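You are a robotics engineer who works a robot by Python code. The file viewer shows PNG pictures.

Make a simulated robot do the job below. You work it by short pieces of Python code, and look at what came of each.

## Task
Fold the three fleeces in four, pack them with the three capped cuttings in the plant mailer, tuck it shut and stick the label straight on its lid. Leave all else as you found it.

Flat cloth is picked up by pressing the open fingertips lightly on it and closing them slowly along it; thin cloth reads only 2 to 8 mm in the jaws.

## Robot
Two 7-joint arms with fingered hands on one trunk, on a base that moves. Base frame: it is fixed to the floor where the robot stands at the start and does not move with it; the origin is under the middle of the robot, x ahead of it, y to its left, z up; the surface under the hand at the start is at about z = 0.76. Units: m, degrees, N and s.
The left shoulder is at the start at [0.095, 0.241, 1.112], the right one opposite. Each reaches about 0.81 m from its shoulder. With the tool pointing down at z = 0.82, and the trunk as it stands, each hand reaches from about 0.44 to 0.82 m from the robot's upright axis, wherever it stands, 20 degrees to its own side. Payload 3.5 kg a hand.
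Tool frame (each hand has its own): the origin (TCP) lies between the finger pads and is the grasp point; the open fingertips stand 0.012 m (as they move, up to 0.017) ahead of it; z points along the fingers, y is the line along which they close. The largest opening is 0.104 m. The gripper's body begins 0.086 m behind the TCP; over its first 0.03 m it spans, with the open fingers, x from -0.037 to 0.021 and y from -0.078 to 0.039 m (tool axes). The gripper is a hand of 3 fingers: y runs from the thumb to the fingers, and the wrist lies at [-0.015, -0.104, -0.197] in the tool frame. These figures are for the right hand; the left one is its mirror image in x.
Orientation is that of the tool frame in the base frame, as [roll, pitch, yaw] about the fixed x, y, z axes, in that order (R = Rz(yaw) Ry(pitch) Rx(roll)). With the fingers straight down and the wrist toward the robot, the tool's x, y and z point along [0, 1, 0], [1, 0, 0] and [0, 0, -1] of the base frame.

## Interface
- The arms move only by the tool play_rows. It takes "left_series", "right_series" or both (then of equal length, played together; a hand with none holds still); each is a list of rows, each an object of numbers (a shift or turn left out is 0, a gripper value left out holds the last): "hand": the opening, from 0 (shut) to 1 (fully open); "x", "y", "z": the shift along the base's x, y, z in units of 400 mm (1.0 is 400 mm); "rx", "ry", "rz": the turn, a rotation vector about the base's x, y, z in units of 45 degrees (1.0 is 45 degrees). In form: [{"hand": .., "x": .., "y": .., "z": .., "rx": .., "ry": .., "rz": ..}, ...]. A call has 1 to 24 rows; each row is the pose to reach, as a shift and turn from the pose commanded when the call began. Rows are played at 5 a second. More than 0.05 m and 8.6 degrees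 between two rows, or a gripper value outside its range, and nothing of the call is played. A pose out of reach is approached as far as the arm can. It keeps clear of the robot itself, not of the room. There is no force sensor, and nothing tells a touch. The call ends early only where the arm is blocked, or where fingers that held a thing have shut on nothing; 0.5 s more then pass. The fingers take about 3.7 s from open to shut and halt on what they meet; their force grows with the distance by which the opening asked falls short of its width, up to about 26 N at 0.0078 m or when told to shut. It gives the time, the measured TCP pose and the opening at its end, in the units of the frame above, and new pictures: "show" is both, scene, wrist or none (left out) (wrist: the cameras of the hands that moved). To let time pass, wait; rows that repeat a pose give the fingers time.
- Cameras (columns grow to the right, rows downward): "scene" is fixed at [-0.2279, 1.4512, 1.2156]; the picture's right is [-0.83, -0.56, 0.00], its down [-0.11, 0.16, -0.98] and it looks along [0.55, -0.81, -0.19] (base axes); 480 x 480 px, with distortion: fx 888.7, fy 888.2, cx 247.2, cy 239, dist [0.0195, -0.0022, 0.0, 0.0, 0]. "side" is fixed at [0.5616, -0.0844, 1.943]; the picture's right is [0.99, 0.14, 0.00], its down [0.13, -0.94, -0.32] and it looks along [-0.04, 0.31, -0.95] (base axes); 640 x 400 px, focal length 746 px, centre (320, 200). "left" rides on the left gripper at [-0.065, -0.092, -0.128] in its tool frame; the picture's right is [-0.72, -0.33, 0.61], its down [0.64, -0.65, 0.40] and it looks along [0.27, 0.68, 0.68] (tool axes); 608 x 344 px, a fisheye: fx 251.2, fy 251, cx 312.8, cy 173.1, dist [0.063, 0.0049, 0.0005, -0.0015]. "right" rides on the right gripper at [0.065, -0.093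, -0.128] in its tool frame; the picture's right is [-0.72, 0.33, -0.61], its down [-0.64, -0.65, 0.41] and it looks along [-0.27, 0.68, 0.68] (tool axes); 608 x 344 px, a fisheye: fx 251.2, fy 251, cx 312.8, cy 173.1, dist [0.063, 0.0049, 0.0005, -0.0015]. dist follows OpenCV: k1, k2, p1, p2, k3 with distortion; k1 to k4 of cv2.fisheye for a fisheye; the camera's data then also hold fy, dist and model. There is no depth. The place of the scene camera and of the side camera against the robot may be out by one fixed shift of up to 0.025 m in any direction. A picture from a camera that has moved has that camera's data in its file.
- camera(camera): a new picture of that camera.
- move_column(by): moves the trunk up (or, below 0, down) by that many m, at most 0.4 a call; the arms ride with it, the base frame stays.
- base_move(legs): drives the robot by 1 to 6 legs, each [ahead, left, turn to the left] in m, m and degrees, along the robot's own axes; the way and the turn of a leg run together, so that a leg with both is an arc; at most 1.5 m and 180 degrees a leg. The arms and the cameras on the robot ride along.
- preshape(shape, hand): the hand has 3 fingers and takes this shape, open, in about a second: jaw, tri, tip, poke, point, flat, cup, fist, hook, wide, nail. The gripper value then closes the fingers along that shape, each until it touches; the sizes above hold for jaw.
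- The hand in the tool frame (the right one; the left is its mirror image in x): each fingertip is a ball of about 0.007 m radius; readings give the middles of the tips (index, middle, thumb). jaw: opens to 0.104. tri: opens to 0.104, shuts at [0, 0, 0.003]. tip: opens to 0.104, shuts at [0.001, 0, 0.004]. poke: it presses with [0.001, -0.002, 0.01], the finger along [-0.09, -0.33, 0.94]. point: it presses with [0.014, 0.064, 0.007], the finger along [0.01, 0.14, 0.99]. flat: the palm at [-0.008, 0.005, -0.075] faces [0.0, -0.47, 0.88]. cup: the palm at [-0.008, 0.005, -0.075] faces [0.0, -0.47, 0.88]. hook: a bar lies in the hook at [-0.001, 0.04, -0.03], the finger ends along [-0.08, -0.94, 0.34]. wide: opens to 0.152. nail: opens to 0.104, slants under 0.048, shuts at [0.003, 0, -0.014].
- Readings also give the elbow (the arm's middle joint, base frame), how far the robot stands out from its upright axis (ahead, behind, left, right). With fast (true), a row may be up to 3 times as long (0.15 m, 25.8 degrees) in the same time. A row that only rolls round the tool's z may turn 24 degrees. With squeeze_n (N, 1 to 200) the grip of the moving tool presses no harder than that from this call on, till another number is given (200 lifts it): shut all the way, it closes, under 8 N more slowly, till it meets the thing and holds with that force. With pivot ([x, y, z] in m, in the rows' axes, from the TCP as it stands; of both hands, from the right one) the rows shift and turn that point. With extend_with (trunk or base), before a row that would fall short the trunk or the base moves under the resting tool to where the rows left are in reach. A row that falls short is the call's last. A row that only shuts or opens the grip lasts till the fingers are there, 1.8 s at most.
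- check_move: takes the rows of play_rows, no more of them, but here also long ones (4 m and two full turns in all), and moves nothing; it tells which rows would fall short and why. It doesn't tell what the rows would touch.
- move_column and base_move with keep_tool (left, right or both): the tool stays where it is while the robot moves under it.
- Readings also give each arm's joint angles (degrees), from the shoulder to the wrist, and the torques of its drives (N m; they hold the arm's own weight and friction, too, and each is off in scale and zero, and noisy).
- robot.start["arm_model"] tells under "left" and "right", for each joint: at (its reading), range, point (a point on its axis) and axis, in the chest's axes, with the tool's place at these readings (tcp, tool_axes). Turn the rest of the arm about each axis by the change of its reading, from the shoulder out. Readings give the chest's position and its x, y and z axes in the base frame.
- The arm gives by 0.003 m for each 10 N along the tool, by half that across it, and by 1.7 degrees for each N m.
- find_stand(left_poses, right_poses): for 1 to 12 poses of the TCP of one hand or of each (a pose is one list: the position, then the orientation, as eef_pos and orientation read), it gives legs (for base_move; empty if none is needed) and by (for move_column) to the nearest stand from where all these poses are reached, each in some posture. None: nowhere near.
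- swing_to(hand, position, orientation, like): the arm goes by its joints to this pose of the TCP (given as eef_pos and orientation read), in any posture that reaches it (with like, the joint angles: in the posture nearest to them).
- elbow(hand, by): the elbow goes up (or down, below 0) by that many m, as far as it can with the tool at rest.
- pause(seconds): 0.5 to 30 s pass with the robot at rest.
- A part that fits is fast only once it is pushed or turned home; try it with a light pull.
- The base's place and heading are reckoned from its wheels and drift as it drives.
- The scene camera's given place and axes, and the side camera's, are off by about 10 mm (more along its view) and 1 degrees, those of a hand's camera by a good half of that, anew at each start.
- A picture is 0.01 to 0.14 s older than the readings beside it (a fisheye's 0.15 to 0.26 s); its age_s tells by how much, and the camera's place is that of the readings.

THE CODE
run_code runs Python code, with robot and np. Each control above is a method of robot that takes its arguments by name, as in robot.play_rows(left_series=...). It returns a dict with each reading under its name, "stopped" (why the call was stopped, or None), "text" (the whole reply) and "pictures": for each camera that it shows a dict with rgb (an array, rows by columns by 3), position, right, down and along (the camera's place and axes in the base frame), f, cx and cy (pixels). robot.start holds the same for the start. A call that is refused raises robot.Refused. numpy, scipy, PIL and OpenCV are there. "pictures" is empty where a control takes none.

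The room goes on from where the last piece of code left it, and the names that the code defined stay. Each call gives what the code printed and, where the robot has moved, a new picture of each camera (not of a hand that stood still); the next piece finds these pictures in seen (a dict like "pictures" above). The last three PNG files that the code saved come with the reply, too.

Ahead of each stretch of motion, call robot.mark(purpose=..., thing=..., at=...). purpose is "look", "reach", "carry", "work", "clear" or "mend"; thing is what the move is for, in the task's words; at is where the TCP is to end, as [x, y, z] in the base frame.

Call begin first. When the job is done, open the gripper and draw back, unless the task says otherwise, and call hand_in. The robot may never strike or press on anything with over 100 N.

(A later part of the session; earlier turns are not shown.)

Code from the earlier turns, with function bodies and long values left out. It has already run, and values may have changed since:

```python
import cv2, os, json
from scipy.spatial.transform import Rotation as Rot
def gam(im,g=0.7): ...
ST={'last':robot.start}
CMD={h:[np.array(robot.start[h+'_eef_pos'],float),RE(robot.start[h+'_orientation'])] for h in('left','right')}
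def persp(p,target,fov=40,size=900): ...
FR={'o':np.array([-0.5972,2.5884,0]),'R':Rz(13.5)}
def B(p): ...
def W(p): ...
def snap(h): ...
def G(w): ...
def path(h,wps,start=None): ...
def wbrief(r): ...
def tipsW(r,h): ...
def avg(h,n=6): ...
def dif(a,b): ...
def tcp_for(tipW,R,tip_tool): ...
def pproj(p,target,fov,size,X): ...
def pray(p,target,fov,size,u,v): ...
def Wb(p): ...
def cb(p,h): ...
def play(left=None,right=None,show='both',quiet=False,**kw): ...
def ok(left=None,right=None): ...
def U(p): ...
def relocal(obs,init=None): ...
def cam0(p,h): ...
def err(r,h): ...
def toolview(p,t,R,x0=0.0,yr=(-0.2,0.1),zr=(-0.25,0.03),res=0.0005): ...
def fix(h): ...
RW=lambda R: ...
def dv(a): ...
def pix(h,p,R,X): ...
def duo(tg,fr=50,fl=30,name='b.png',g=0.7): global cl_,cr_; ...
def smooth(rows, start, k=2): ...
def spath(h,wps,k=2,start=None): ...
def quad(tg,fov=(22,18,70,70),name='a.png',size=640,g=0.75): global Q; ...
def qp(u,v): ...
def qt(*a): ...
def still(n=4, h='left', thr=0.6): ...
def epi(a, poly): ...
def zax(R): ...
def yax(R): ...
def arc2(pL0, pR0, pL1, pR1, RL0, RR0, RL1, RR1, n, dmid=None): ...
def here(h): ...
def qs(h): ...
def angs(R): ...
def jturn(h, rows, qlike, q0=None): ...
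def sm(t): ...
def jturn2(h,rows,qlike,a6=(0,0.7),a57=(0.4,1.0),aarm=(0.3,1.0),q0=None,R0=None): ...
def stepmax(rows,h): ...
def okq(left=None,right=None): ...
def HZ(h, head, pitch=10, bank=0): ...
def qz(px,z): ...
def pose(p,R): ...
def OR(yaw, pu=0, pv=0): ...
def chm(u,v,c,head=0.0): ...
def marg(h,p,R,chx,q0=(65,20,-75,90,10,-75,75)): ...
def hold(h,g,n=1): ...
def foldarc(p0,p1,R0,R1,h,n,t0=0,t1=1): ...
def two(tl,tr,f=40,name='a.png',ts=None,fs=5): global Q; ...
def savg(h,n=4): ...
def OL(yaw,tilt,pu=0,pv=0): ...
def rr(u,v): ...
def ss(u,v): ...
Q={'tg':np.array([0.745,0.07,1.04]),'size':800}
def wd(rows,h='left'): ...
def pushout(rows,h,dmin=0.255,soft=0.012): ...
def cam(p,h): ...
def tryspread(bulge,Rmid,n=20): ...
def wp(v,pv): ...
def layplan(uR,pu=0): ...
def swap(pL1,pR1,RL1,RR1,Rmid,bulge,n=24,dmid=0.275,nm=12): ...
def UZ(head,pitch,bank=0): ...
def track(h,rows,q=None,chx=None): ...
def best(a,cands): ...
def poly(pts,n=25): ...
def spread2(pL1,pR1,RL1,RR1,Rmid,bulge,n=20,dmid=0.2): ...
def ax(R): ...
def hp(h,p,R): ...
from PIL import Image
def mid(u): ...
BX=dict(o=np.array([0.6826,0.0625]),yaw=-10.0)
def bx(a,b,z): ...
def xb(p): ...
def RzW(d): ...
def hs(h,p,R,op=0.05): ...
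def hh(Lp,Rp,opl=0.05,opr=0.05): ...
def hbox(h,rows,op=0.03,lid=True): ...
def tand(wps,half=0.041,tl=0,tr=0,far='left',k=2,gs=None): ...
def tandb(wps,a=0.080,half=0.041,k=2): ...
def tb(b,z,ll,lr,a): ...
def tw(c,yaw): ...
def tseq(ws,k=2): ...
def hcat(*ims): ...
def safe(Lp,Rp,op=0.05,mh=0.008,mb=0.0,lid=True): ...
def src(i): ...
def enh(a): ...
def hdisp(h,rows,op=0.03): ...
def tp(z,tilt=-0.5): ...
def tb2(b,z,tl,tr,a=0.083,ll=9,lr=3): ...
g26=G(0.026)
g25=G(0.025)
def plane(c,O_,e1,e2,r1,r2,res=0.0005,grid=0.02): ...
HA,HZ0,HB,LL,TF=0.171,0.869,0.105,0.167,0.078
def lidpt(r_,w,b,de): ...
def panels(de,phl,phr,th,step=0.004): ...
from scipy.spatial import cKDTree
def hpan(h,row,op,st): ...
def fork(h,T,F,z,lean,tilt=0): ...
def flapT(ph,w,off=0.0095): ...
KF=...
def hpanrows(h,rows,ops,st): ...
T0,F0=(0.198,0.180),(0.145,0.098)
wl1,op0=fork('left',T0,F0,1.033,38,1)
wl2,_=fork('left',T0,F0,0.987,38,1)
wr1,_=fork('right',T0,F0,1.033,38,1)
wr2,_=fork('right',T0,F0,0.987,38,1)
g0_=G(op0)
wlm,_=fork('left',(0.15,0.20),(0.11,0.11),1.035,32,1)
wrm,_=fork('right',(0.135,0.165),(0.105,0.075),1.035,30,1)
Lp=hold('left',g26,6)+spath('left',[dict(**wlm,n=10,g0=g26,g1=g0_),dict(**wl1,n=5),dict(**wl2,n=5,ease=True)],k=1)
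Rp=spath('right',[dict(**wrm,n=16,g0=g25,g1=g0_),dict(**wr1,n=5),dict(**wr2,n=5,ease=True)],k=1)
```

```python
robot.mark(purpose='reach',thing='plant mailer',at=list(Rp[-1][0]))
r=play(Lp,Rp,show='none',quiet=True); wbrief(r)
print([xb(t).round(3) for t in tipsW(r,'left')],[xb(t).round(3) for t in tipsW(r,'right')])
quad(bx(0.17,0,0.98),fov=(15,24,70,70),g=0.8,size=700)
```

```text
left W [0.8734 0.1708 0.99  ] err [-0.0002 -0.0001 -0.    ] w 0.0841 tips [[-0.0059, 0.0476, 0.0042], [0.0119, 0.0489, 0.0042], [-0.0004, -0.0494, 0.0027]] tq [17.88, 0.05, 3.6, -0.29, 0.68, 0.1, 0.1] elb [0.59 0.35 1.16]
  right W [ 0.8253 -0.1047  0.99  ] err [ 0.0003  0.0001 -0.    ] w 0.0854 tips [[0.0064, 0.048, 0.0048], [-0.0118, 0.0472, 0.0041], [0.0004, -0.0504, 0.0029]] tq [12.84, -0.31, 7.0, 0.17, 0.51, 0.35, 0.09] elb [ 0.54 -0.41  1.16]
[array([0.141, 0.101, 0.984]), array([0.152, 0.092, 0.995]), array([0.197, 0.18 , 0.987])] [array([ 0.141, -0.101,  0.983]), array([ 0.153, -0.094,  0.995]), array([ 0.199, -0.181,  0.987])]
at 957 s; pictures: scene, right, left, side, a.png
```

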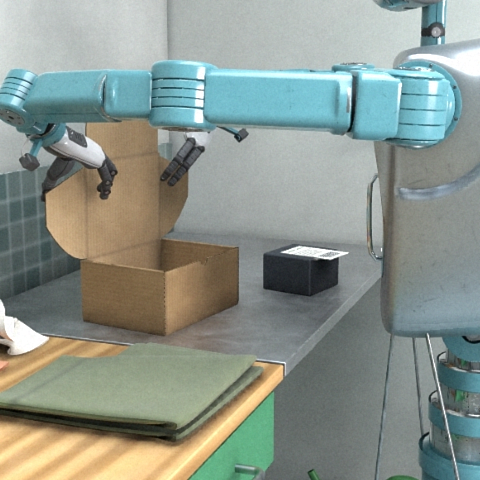

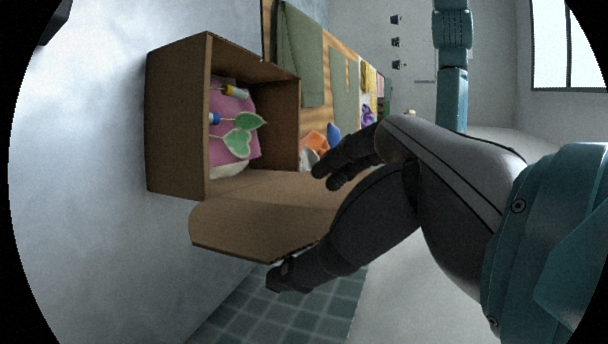

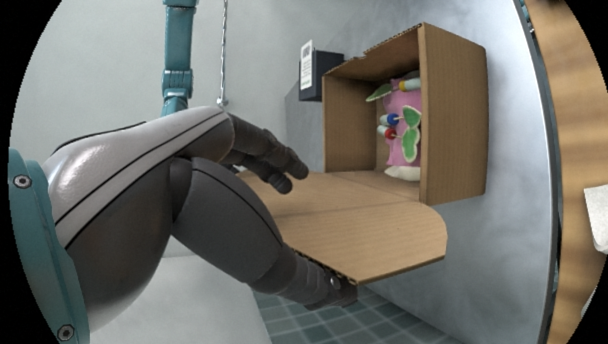

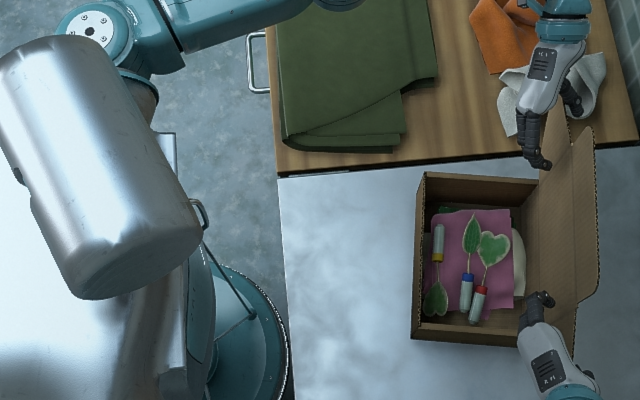

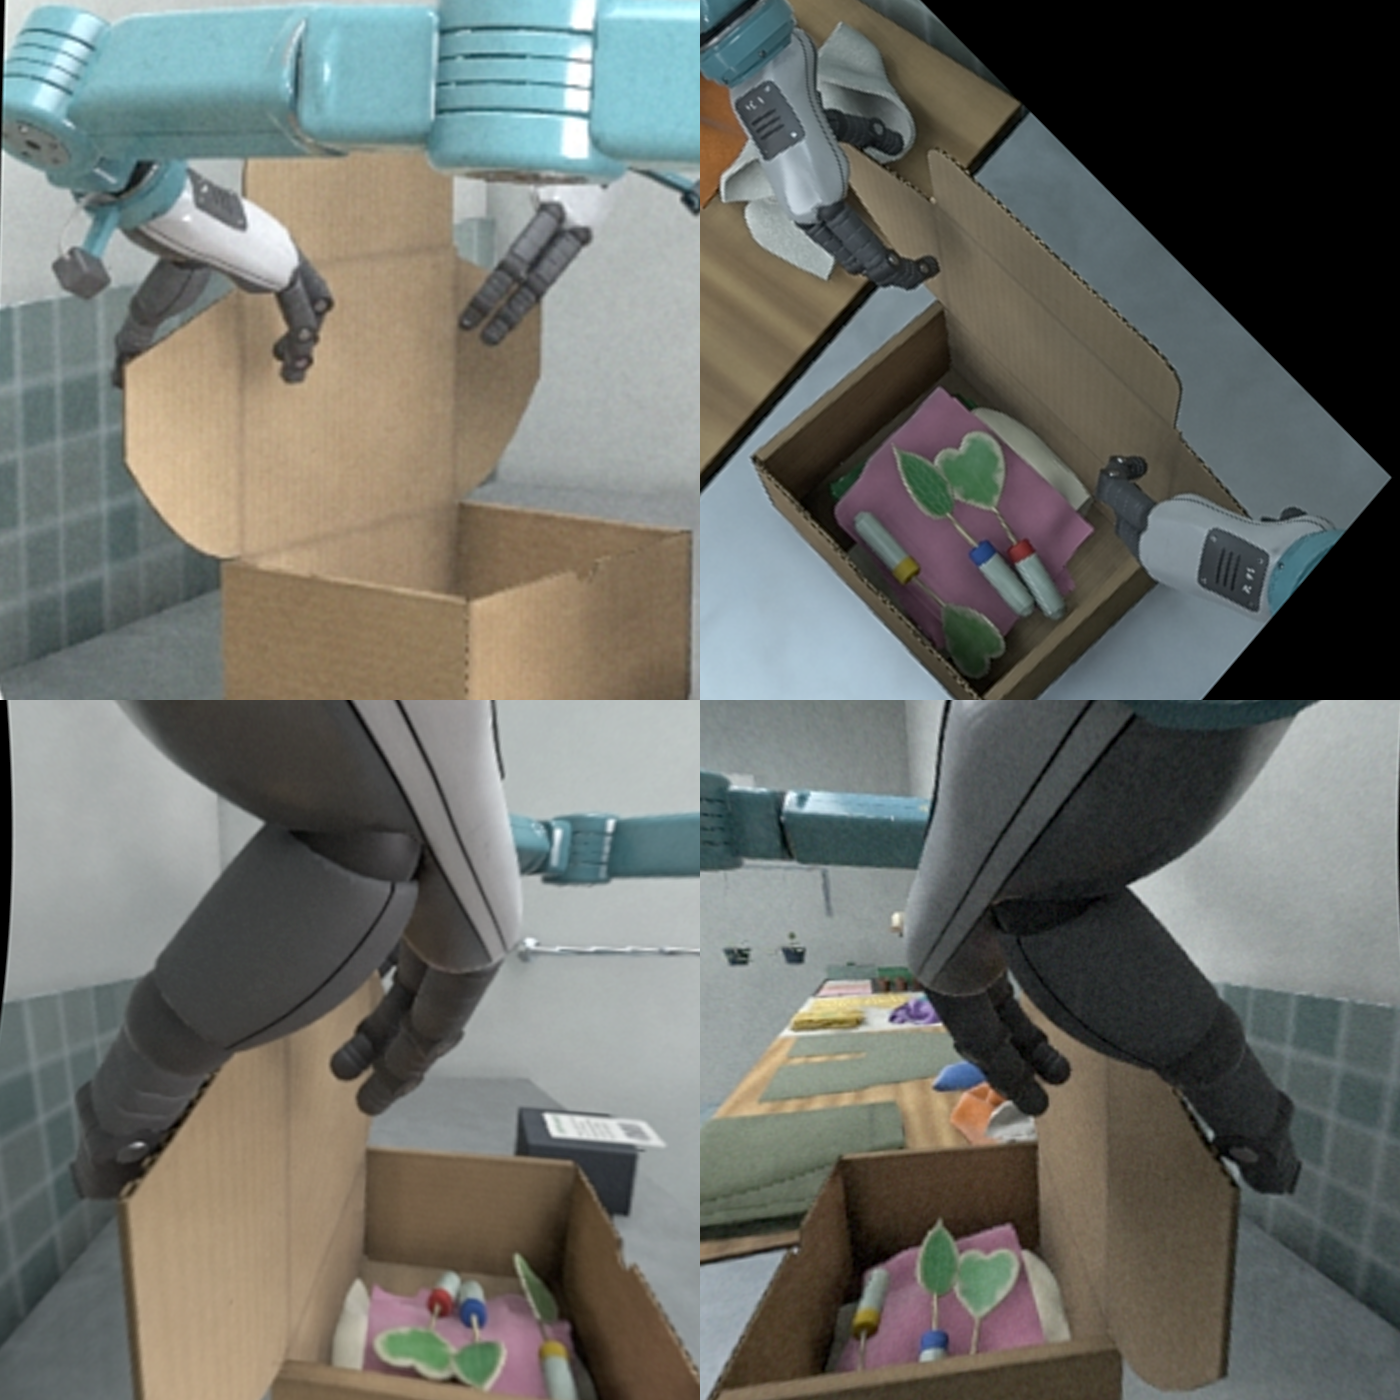

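```python
def forkseq(KF,op_prev):
    Lw=[];Rw=[]
    for T,F,z,lean,n in KF:
        wl,op=fork('left',T,F,z,lean,1); wr,_=fork('right',T,F,z,lean,1)
        Lw.append(dict(**wl,n=n,g0=G(op_prev),g1=G(op))); Rw.append(dict(**wr,n=n,g0=G(op_prev),g1=G(op))); op_prev=op
    return spath('left',Lw,1),spath('right',Rw,1),op
Lp,Rp,op1=forkseq([(flapT(8,0.076,0.02),(0.149,0.097),0.983,37,3),(flapT(28,0.074,0.015),(0.149,0.095),0.982,34,4),(flapT(48,0.072,0.012),(0.142,0.093),0.982,32,4)],op0)
print(op1,stepmax(Lp,'left'),wd(Lp).max(),okq(Lp,Rp),hpan('left',Lp[-1],op1,(0,48,48,0)))
robot.mark(purpose='work',thing='plant mailer',at=list(Rp[-1][0]))
r=play(Lp,Rp,show='none',quiet=True,squeeze_n=5); wbrief(r)
quad(bx(0.13,0,0.96),fov=(15,24,75,75),g=0.8,size=700)
```

```text
0.056032566533652434 (5.0, np.float64(0.004)) 0.557 (True, '') {'lid': (0.009, 4), 'tuck': (0.019, 6), 'dl': (-0.003, 11), 'dr': (0.17, 5)}
STOPPED stopped in row 11 (right hand): the held thing left the tool; the commanded pose is now the measured one ['stopped in row 11 (right hand): the held thing left the tool; the commanded pose is now the measured one']
  left W [0.8347 0.1647 0.9856] err [0. 0. 0.] w 0.0498 tips [[-0.0066, 0.0306, 0.0042], [0.0114, 0.0319, 0.0043], [0.0013, -0.0328, 0.0033]] tq [13.83, -1.91, 5.94, -2.1, 0.39, -0.4, 0.09] elb [0.53 0.42 1.26]
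  right W [ 0.7905 -0.0855  0.9851] err [0. 0. 0.] w 0.0568 tips [[0.0063, 0.0349, 0.0037], [-0.0102, 0.0334, 0.0042], [-0.0011, -0.0372, 0.0028]] tq [11.64, -1.72, 6.53, -0.6, -0.08, 0.5, 0.07] elb [ 0.54 -0.39  1.23]
at 960 s; pictures: scene, right, left, side, a.png
```

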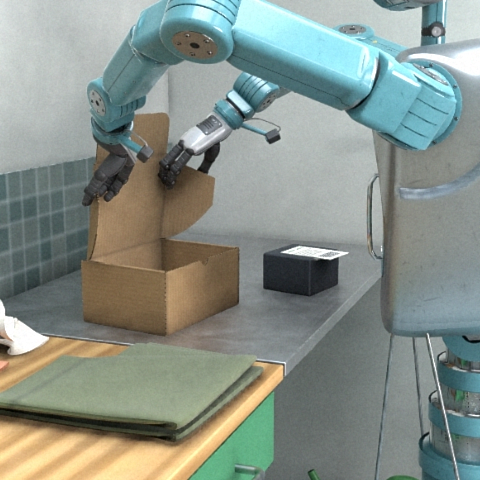

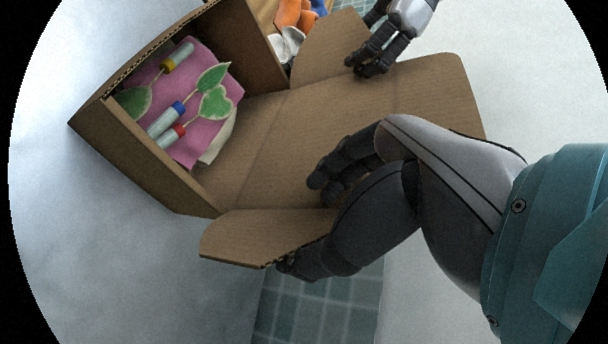

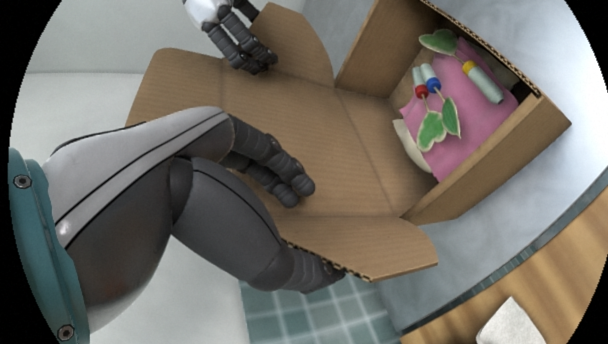

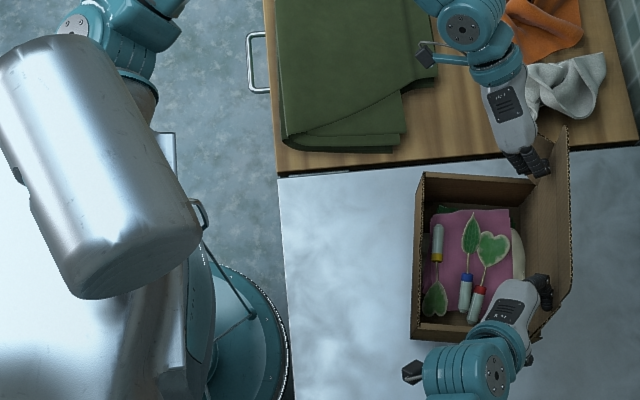

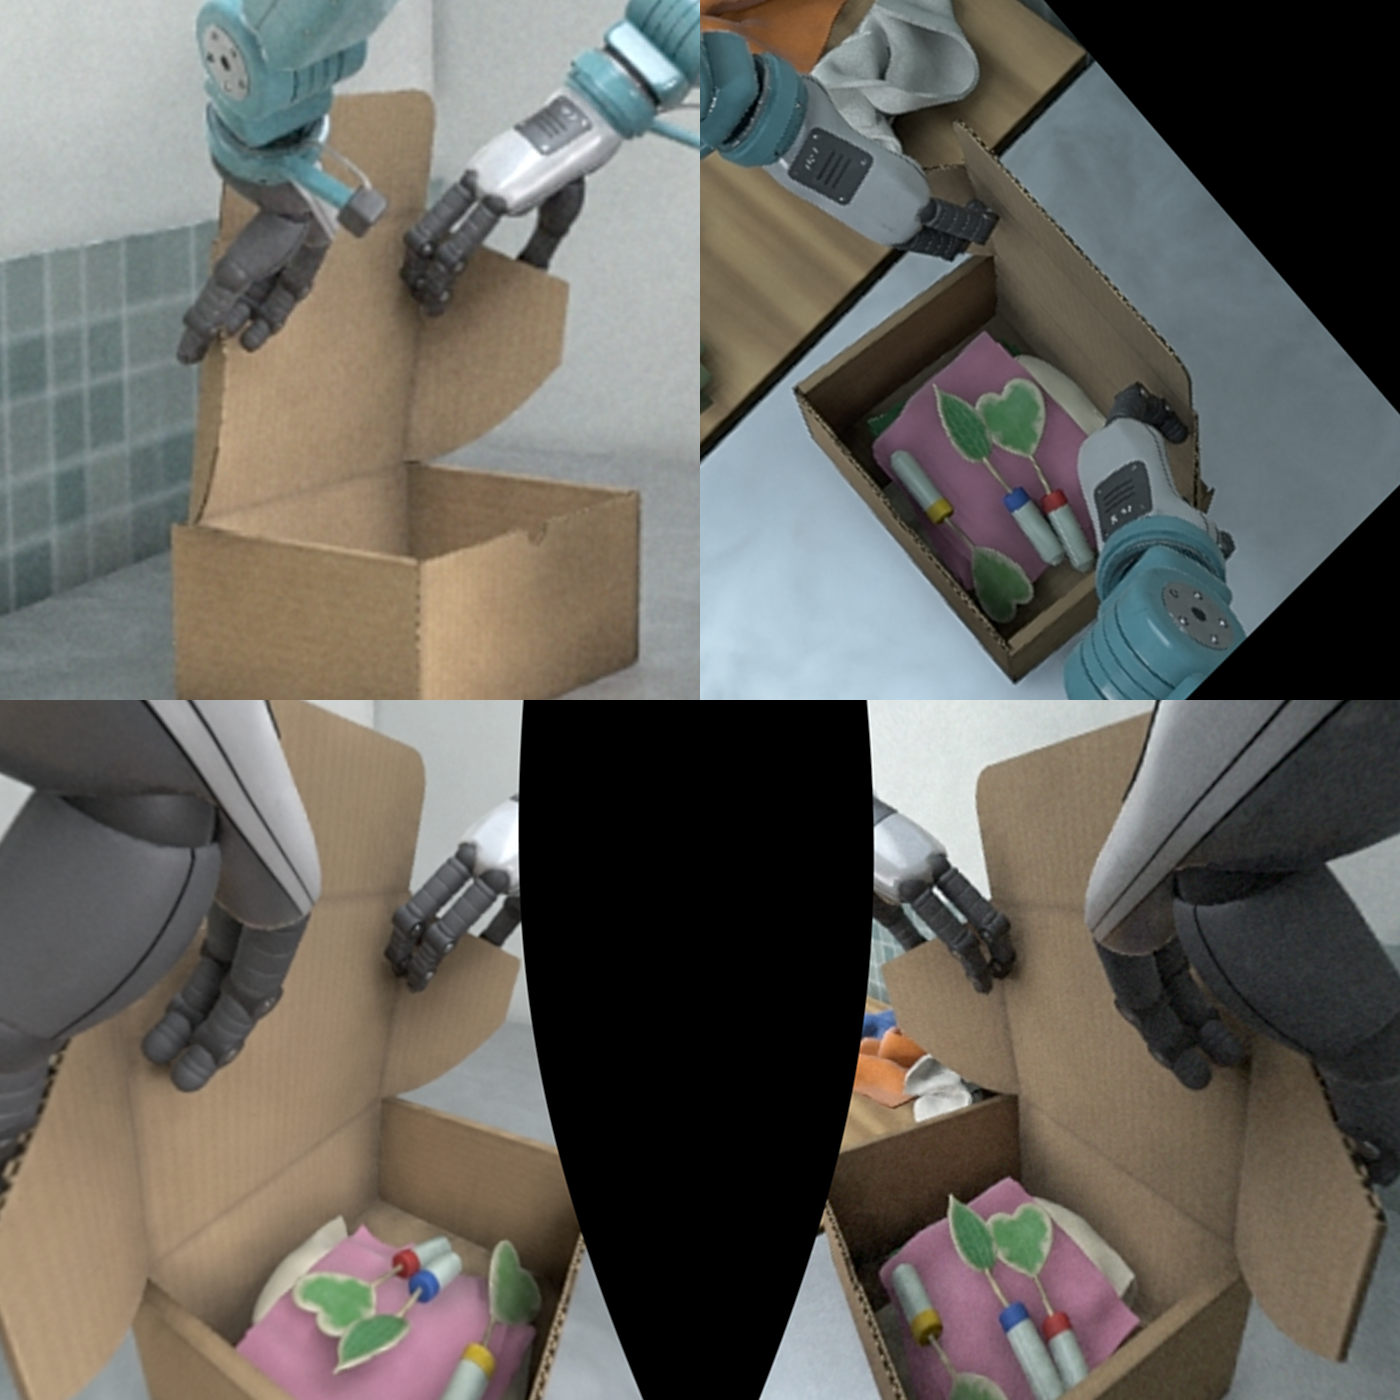

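```python
quad(bx(0.14,0,0.96),fov=(22,26,100,100),name='a.png',size=800)
r=ST['last']
for h in('left','right'):
    print(h,[np.round(xb(t),4) for t in tipsW(r,h)],qs(h) if False else '')
```

```text
left [array([0.1356, 0.0963, 0.9791]), array([0.1508, 0.0987, 0.9886]), array([0.1275, 0.1596, 0.9829])] 
right [array([ 0.1364, -0.0922,  0.9792]), array([ 0.15  , -0.0969,  0.9875]), array([ 0.1261, -0.1638,  0.9827])] 
at 960 s; pictures: a.png
```

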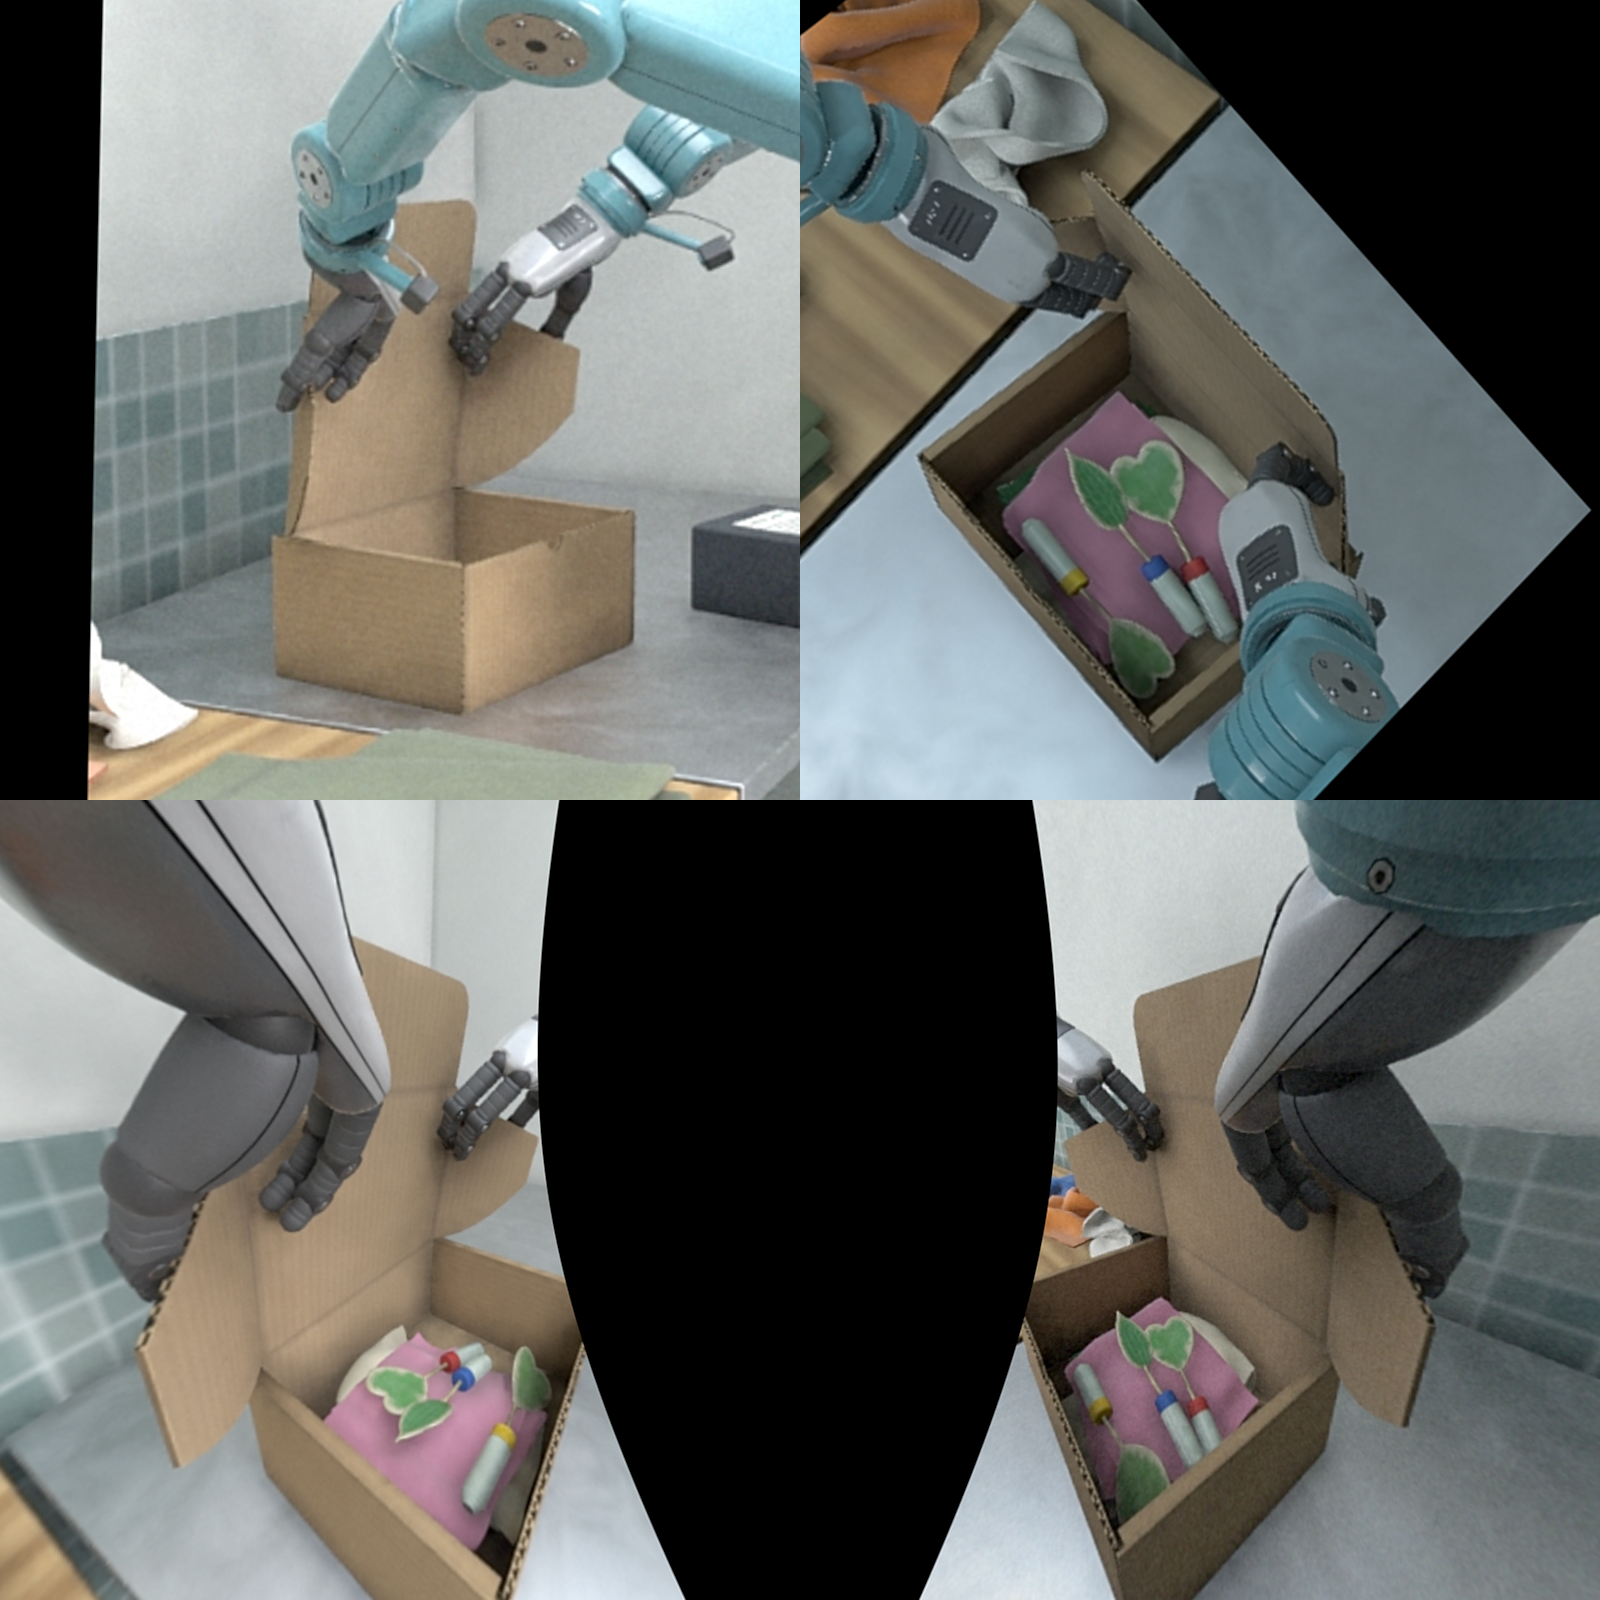

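```python
def outl(de,phl,phr,th):
    L=[]
    L.append([lidpt(0,0,-HB,de),lidpt(LL,0,-HB,de),lidpt(LL,0,HB,de),lidpt(0,0,HB,de),lidpt(0,0,-HB,de)])
    t=np.radians(th); L.append([lidpt(LL+s*np.cos(t),s*np.sin(t),b,de) for s,b in((0,-0.101),(TF,-0.101),(TF,0.101),(0,0.101))])
    for s,ph in((1,phl),(-1,phr)):
        t=np.radians(ph); L.append([lidpt(r_,w*np.sin(t),s*(HB+w*np.cos(t)),de) for w,r_ in((0,0),(.02,.004),(.04,.014),(.06,.028),(.08,.047),(.1,.072),(.1,.125),(0,.163))])
    L.append([np.array(x) for x in((0,-0.118,0.87),(0,0.118,0.87),(0.172,0.118,0.87),(0.172,-0.118,0.87),(0,-0.118,0.87),(0,-0.118,0.76),(0,0.118,0.76),(0,0.118,0.87))])
    return L
def qproj(h,X):
    c,f=Q[h]; size=Q['size']; t=Q['tg']-c['position']; t=t/np.linalg.norm(t); rr=np.cross(t,[0,0,1.]); rr/=np.linalg.norm(rr); dd=np.cross(t,rr)
    d=np.atleast_2d(X)-c['position']; z=d@t; k=np.tan(np.radians(f/2))
    return np.stack([((d@rr)/z/k+1)/2*(size-1),((d@dd)/z/k+1)/2*(size-1)],1),z
def qdraw(lines,name='b.png',g=0.75,col=(255,0,0)):
    ims=[]
    for h in('scene','side','left','right'):
        c,f=Q[h]; im=np.ascontiguousarray(gam(persp(c,Q['tg'],f,Q['size']),g))
        for l in lines:
            P=np.array(poly([bx(*p) for p in l],12)); uv,z=qproj(h,P)
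            for (x,y),zz in zip(uv,z):
                if zz>0.02 and abs(x)<3000 and abs(y)<3000: cv2.circle(im,(int(round(x)),int(round(y))),1,col,-1)
        ims.append(im)
    Image.fromarray(np.concatenate([np.concatenate(ims[:2],1),np.concatenate(ims[2:],1)],0)).save(name)
qdraw(outl(6,47,47,0))
```

```text
at 960 s; pictures: b.png
```

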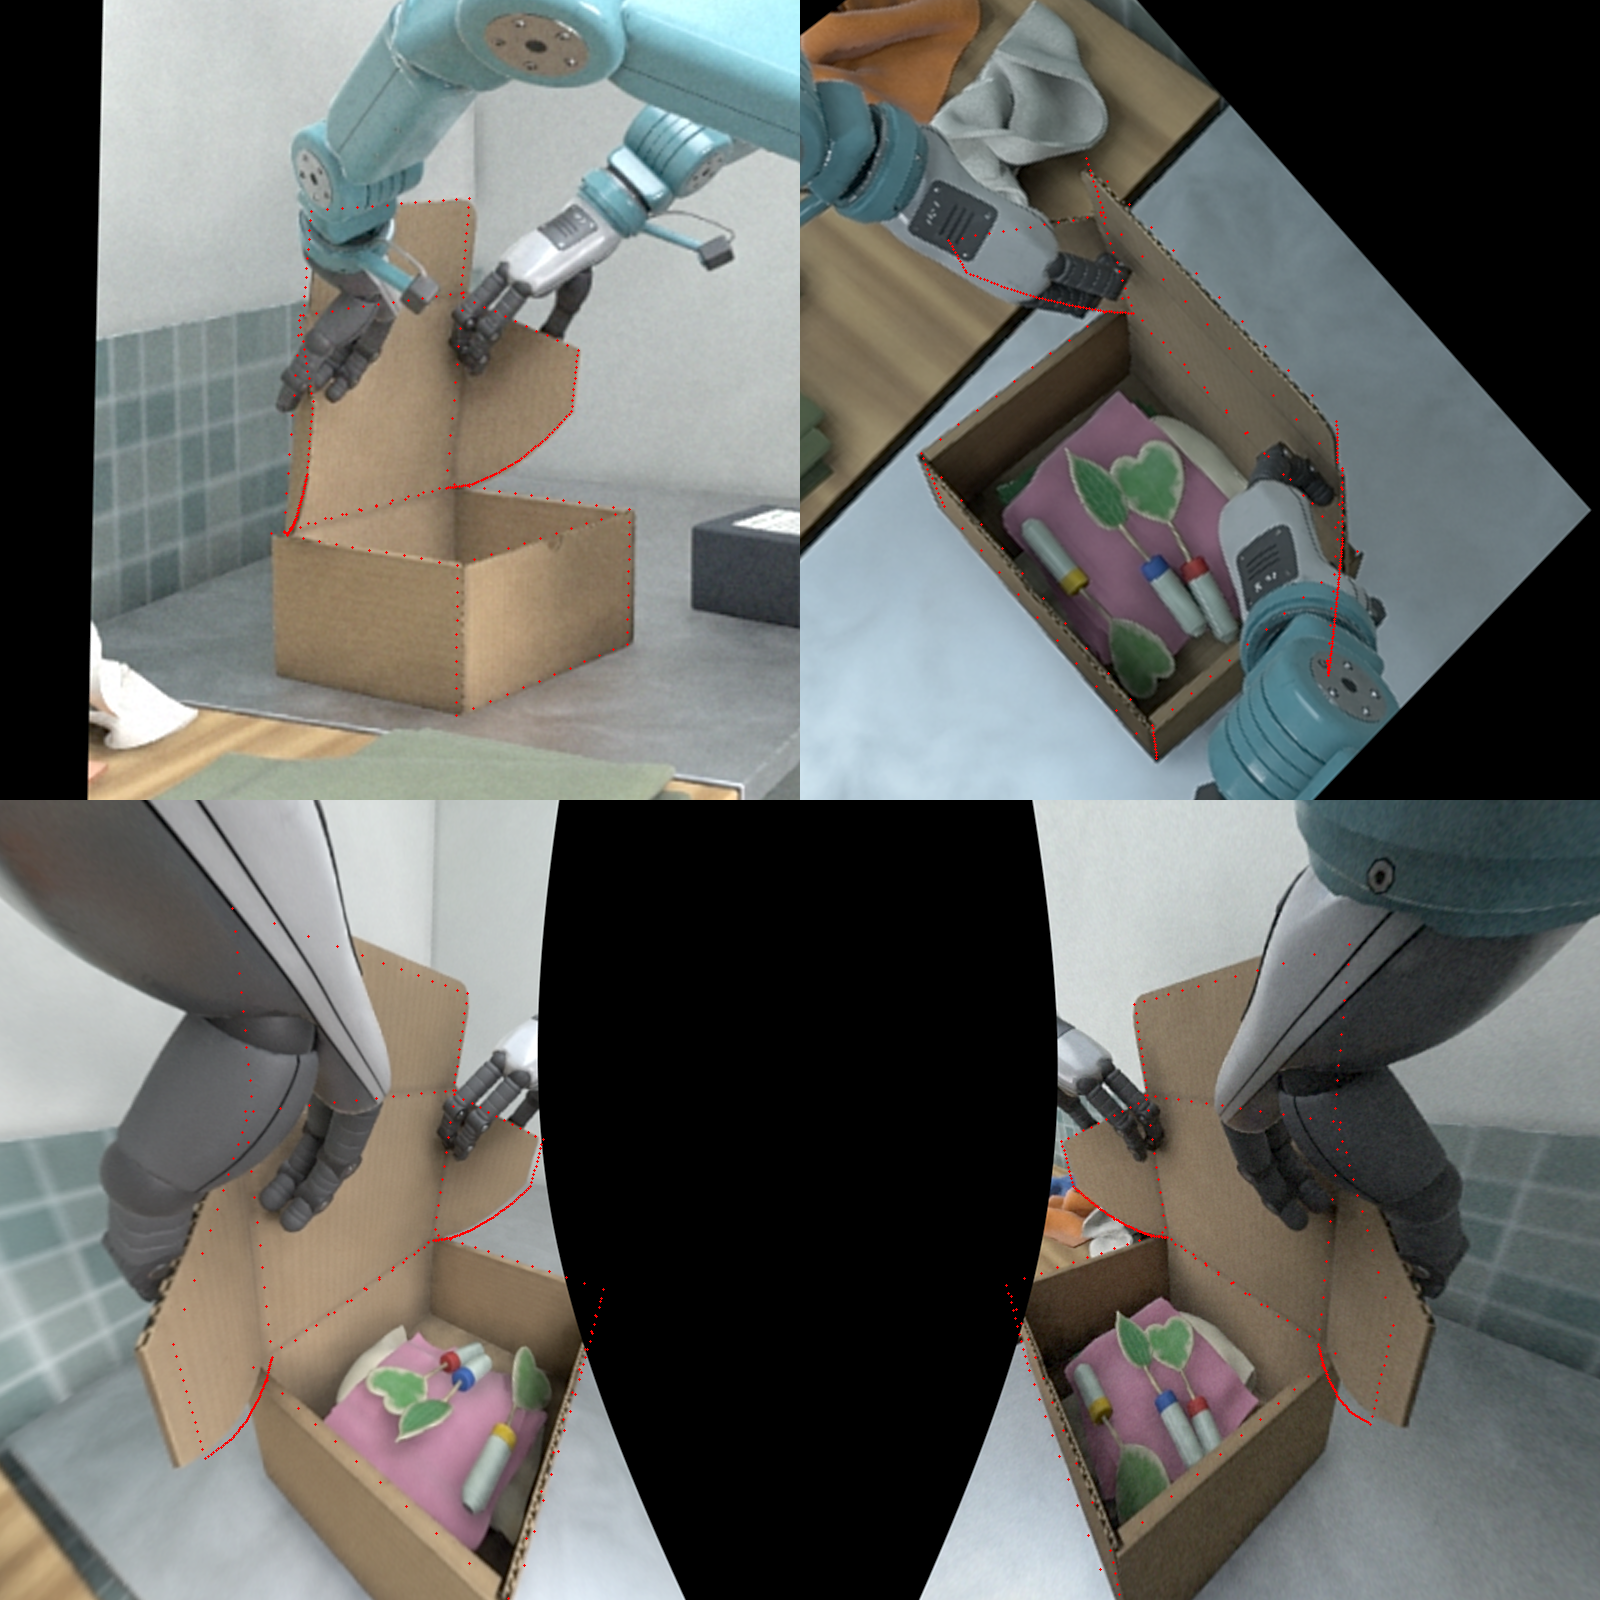

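```python
def tb(*a):
    o=qt(*a); return np.round(xb(o[0]),4),o[1:]
print(qt((141,1348),(1065,1143)))
for nm,a in dict(Lt=((141,1348),(1065,1143)),Lb=((178,1467),(1073,1186)),Rt=((1430,1325),(537,1137),(580,348)),Rb=((1405,1427),(528,1183),(574,411))).items():
    print(nm,tb(*a))
for ph in (40,44,47):
    t=np.radians(ph); print(ph,[np.round(lidpt(r_,0.1*np.sin(t),HB+0.1*np.cos(t),6),4) for r_ in (0.125,0.072)])
```

```text
(array([0.8034, 0.2226, 0.9834]), [0.0014, 0.0014])
Lt (array([0.0911, 0.1786, 0.9834]), ([0.0014, 0.0014],))
Lb (array([0.0935, 0.1798, 0.932 ]), ([0.0016, 0.0016],))
Rt (array([ 0.0915, -0.1819,  0.9863]), ([0.0015, 0.0019, 0.0028],))
Rb (array([ 0.0963, -0.1832,  0.9333]), ([0.0028, 0.0003, 0.0025],))
40 [array([0.094 , 0.1816, 0.9866]), array([0.0995, 0.1816, 0.9339])]
44 [array([0.0888, 0.1769, 0.9861]), array([0.0944, 0.1769, 0.9333])]
47 [array([0.0852, 0.1732, 0.9857]), array([0.0907, 0.1732, 0.933 ])]
at 960 s; pictures: none, as the robot has not moved
```

```python
def flapT2(ph,w,off=0.013,sh=-0.013):
    T=flapT(ph,w,off); return (T[0]+sh,T[1])
KF=[(flapT2(60,0.063),(0.129,0.091),0.982,30,3),(flapT2(78,0.063,0.012),(0.108,0.087),0.982,28,3),((0.095,0.1165),(0.095,0.0825),0.982,26,3)]
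Lp,Rp,op=forkseq(KF,0.054)
print(op,len(Lp),stepmax(Lp,'left'),stepmax(Rp,'right'),okq(Lp,Rp),hh(Lp,Rp,0.04,0.04))
for i,ph in((2,60),(5,78),(8,90)):
    for de in(6.5,14):
        print(i,de,hpan('left',Lp[i],Lp[i][2]*0.1036,(de,ph,ph,0)))
print(xb(W(Lp[-1][0])),xb(W(Rp[-1][0])))
def lidrot(row,dde,dlean):
    # the pinch point rides round the lid's hinge, the hand leans by dlean about the same axis
    p=xb(W(row[0])); da,dz=p[0]-HA,p[2]-HZ0; t=np.radians(dde)
    q=bx(HA+da*np.cos(t)-dz*np.sin(t),p[1],HZ0+da*np.sin(t)+dz*np.cos(t))
    axb=FR['R'].apply(np.array(bx(0,1,0))-np.array(bx(0,0,0)))
    return (B(q),Rot.from_rotvec(-axb*np.radians(dlean))*row[1],None)
for dde,dl in((20,14),(38.5,26),(38.5,38),(48.5,36)):
    a,b=lidrot(Lp[-1],dde,dl),lidrot(Rp[-1],dde,dl)
    print(dde,dl,np.round(xb(W(a[0])),3),ax(a[1]).round(2)[2],hpan('left',a,0.003,(6.5+dde,95,95,0)),hbox('left',[a],0.003,False))
    for h,x,pre in(('left',a,Lp),('right',b,Rp)):
        t=track(h,pre+[lidrot(pre[-1],dde*k/6,dl*k/6) for k in range(1,7)])[-1]; print('   ',h,np.round(t[0]),np.round(t[1],4),t[2].round(2),t[3].round(2))
```

```text
0.019000000000000003 9 (4.1, np.float64(0.006)) (4.1, np.float64(0.006)) (True, '') [0.118 0.112 0.105 0.099 0.093 0.088 0.084 0.081 0.079]
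2 6.5 {'lid': (0.005, 4), 'tuck': (0.011, 6), 'dl': (0.003, 2), 'dr': (0.162, 5)}
2 14 {'lid': (-0.011, 6), 'tuck': (-0.004, 6), 'dl': (0.003, 1), 'dr': (0.157, 5)}
5 6.5 {'lid': (0.025, 4), 'tuck': (0.029, 6), 'dl': (0.002, 2), 'dr': (0.161, 6)}
5 14 {'lid': (0.006, 4), 'tuck': (0.008, 6), 'dl': (0.005, 2), 'dr': (0.157, 6)}
8 6.5 {'lid': (0.041, 4), 'tuck': (0.046, 6), 'dl': (0.001, 2), 'dr': (0.15, 6)}
8 14 {'lid': (0.022, 4), 'tuck': (0.024, 6), 'dl': (0.001, 2), 'dr': (0.15, 6)}
[0.0936 0.0991 0.985 ] [ 0.0936 -0.0991  0.985 ]
20 14 [0.059 0.099 0.951] [ 0.63 -0.13 -0.77] {'lid': (0.039, 4), 'tuck': (0.042, 6), 'dl': (-0.001, 2), 'dr': (0.147, 5)} [0.068]
    left [ 131.   44. -138.  114.  -49.    7.   95.] 0.0 [0.51 0.46 1.25] [0.66 0.28 1.11]
    right [ 111.   42. -110.  129.   36.  -46.   20.] 0.0 [ 0.54 -0.4   1.18] [ 0.59 -0.13  1.11]
38.5 26 [0.038 0.099 0.912] [ 0.77 -0.15 -0.62] {'lid': (0.037, 4), 'tuck': (0.038, 6), 'dl': (-0.001, 2), 'dr': (0.148, 5)} [0.03]
    left [  95.   60. -106.  122. -135.   16.  151.] 0.0 [0.47 0.51 1.13] [0.61 0.28 1.04]
    right [  96.   41. -111.  135.    6.  -59.   26.] 0.0 [ 0.55 -0.39  1.12] [ 0.54 -0.12  1.04]
38.5 38 [0.038 0.099 0.912] [ 0.88 -0.17 -0.44] {'lid': (0.04, 4), 'tuck': (0.045, 6), 'dl': (-0.001, 2), 'dr': (0.147, 5)} [0.03]
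    left [  71.   63.  -86.  124. -161.   16.  157.] 0.0 [0.44 0.52 1.07] [0.59 0.29 1.01]
    right [  90.   39. -114.  136.  -11.  -68.   25.] 0.0 [ 0.55 -0.38  1.09] [ 0.52 -0.12  1.01]
48.5 36 [0.033 0.099 0.888] [ 0.87 -0.17 -0.47] {'lid': (0.037, 4), 'tuck': (0.038, 6), 'dl': (-0.001, 2), 'dr': (0.148, 5)} [0.007]
    left [  67.   62.  -85.  123. -161.   15.  156.] 0.0 [0.44 0.52 1.06] [0.59 0.29 0.99]
    right [  87.   38. -115.  134.  -13.  -67.   26.] 0.0 [ 0.55 -0.38  1.08] [ 0.52 -0.12  0.99]
at 960 s; pictures: scene, side
```

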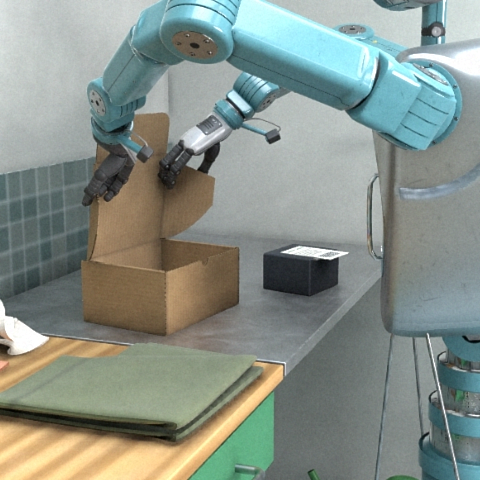

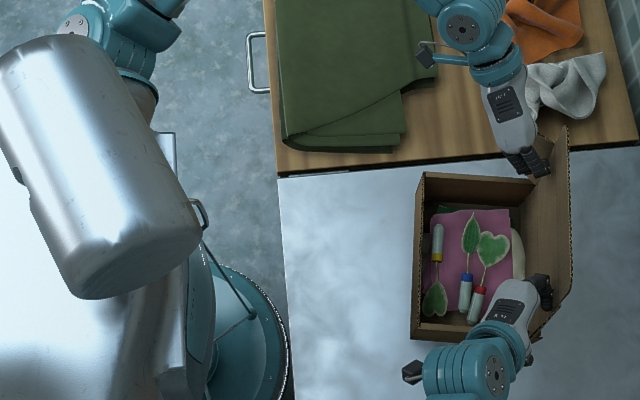

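```python
robot.mark(purpose='work',thing='dust flaps of the plant mailer',at=list(Lp[-1][0]))
Lq=Lp+[(Lp[-1][0],Lp[-1][1],0.0)]; Rq=Rp+[(Rp[-1][0],Rp[-1][1],0.0)]
r=play(Lq,Rq,show='none',quiet=True,squeeze_n=5)
print(r.get('bad'),r['time'] if 'time' in r else ''); wbrief(r)
for h in('left','right'): print(h,[np.round(xb(t),4) for t in tipsW(r,h)])
quad(bx(0.12,0,0.95),fov=(22,26,100,100),name='a.png',size=800)
qdraw(outl(8,94,94,0),'a.png')
```

```text
None 
  left W [0.792  0.1443 0.9849] err [-0.0001  0.0005 -0.0001] w 0.0206 tips [[-0.006, 0.013, 0.0027], [0.0115, 0.0149, 0.0034], [-0.0004, -0.0152, 0.0021]] tq [13.99, -2.42, 6.01, -1.07, 0.64, -0.29, 0.1] elb [0.53 0.43 1.24]
  right W [ 0.7577 -0.0516  0.9854] err [ 0.0002 -0.0003  0.0004] w 0.0099 tips [[0.006, 0.0083, 0.0015], [-0.0095, 0.0089, 0.0026], [0.0008, -0.0094, 0.0029]] tq [11.36, -1.96, 6.67, -0.98, 0.08, 0.86, 0.07] elb [ 0.54 -0.38  1.24]
left [array([0.0891, 0.0866, 0.98  ]), array([0.1052, 0.0846, 0.9871]), array([0.0942, 0.1148, 0.9826])]
right [array([ 0.089 , -0.091 ,  0.9815]), array([ 0.1034, -0.0904,  0.9874]), array([ 0.0944, -0.1087,  0.9823])]
at 969 s; pictures: scene, right, left, side, a.png
```

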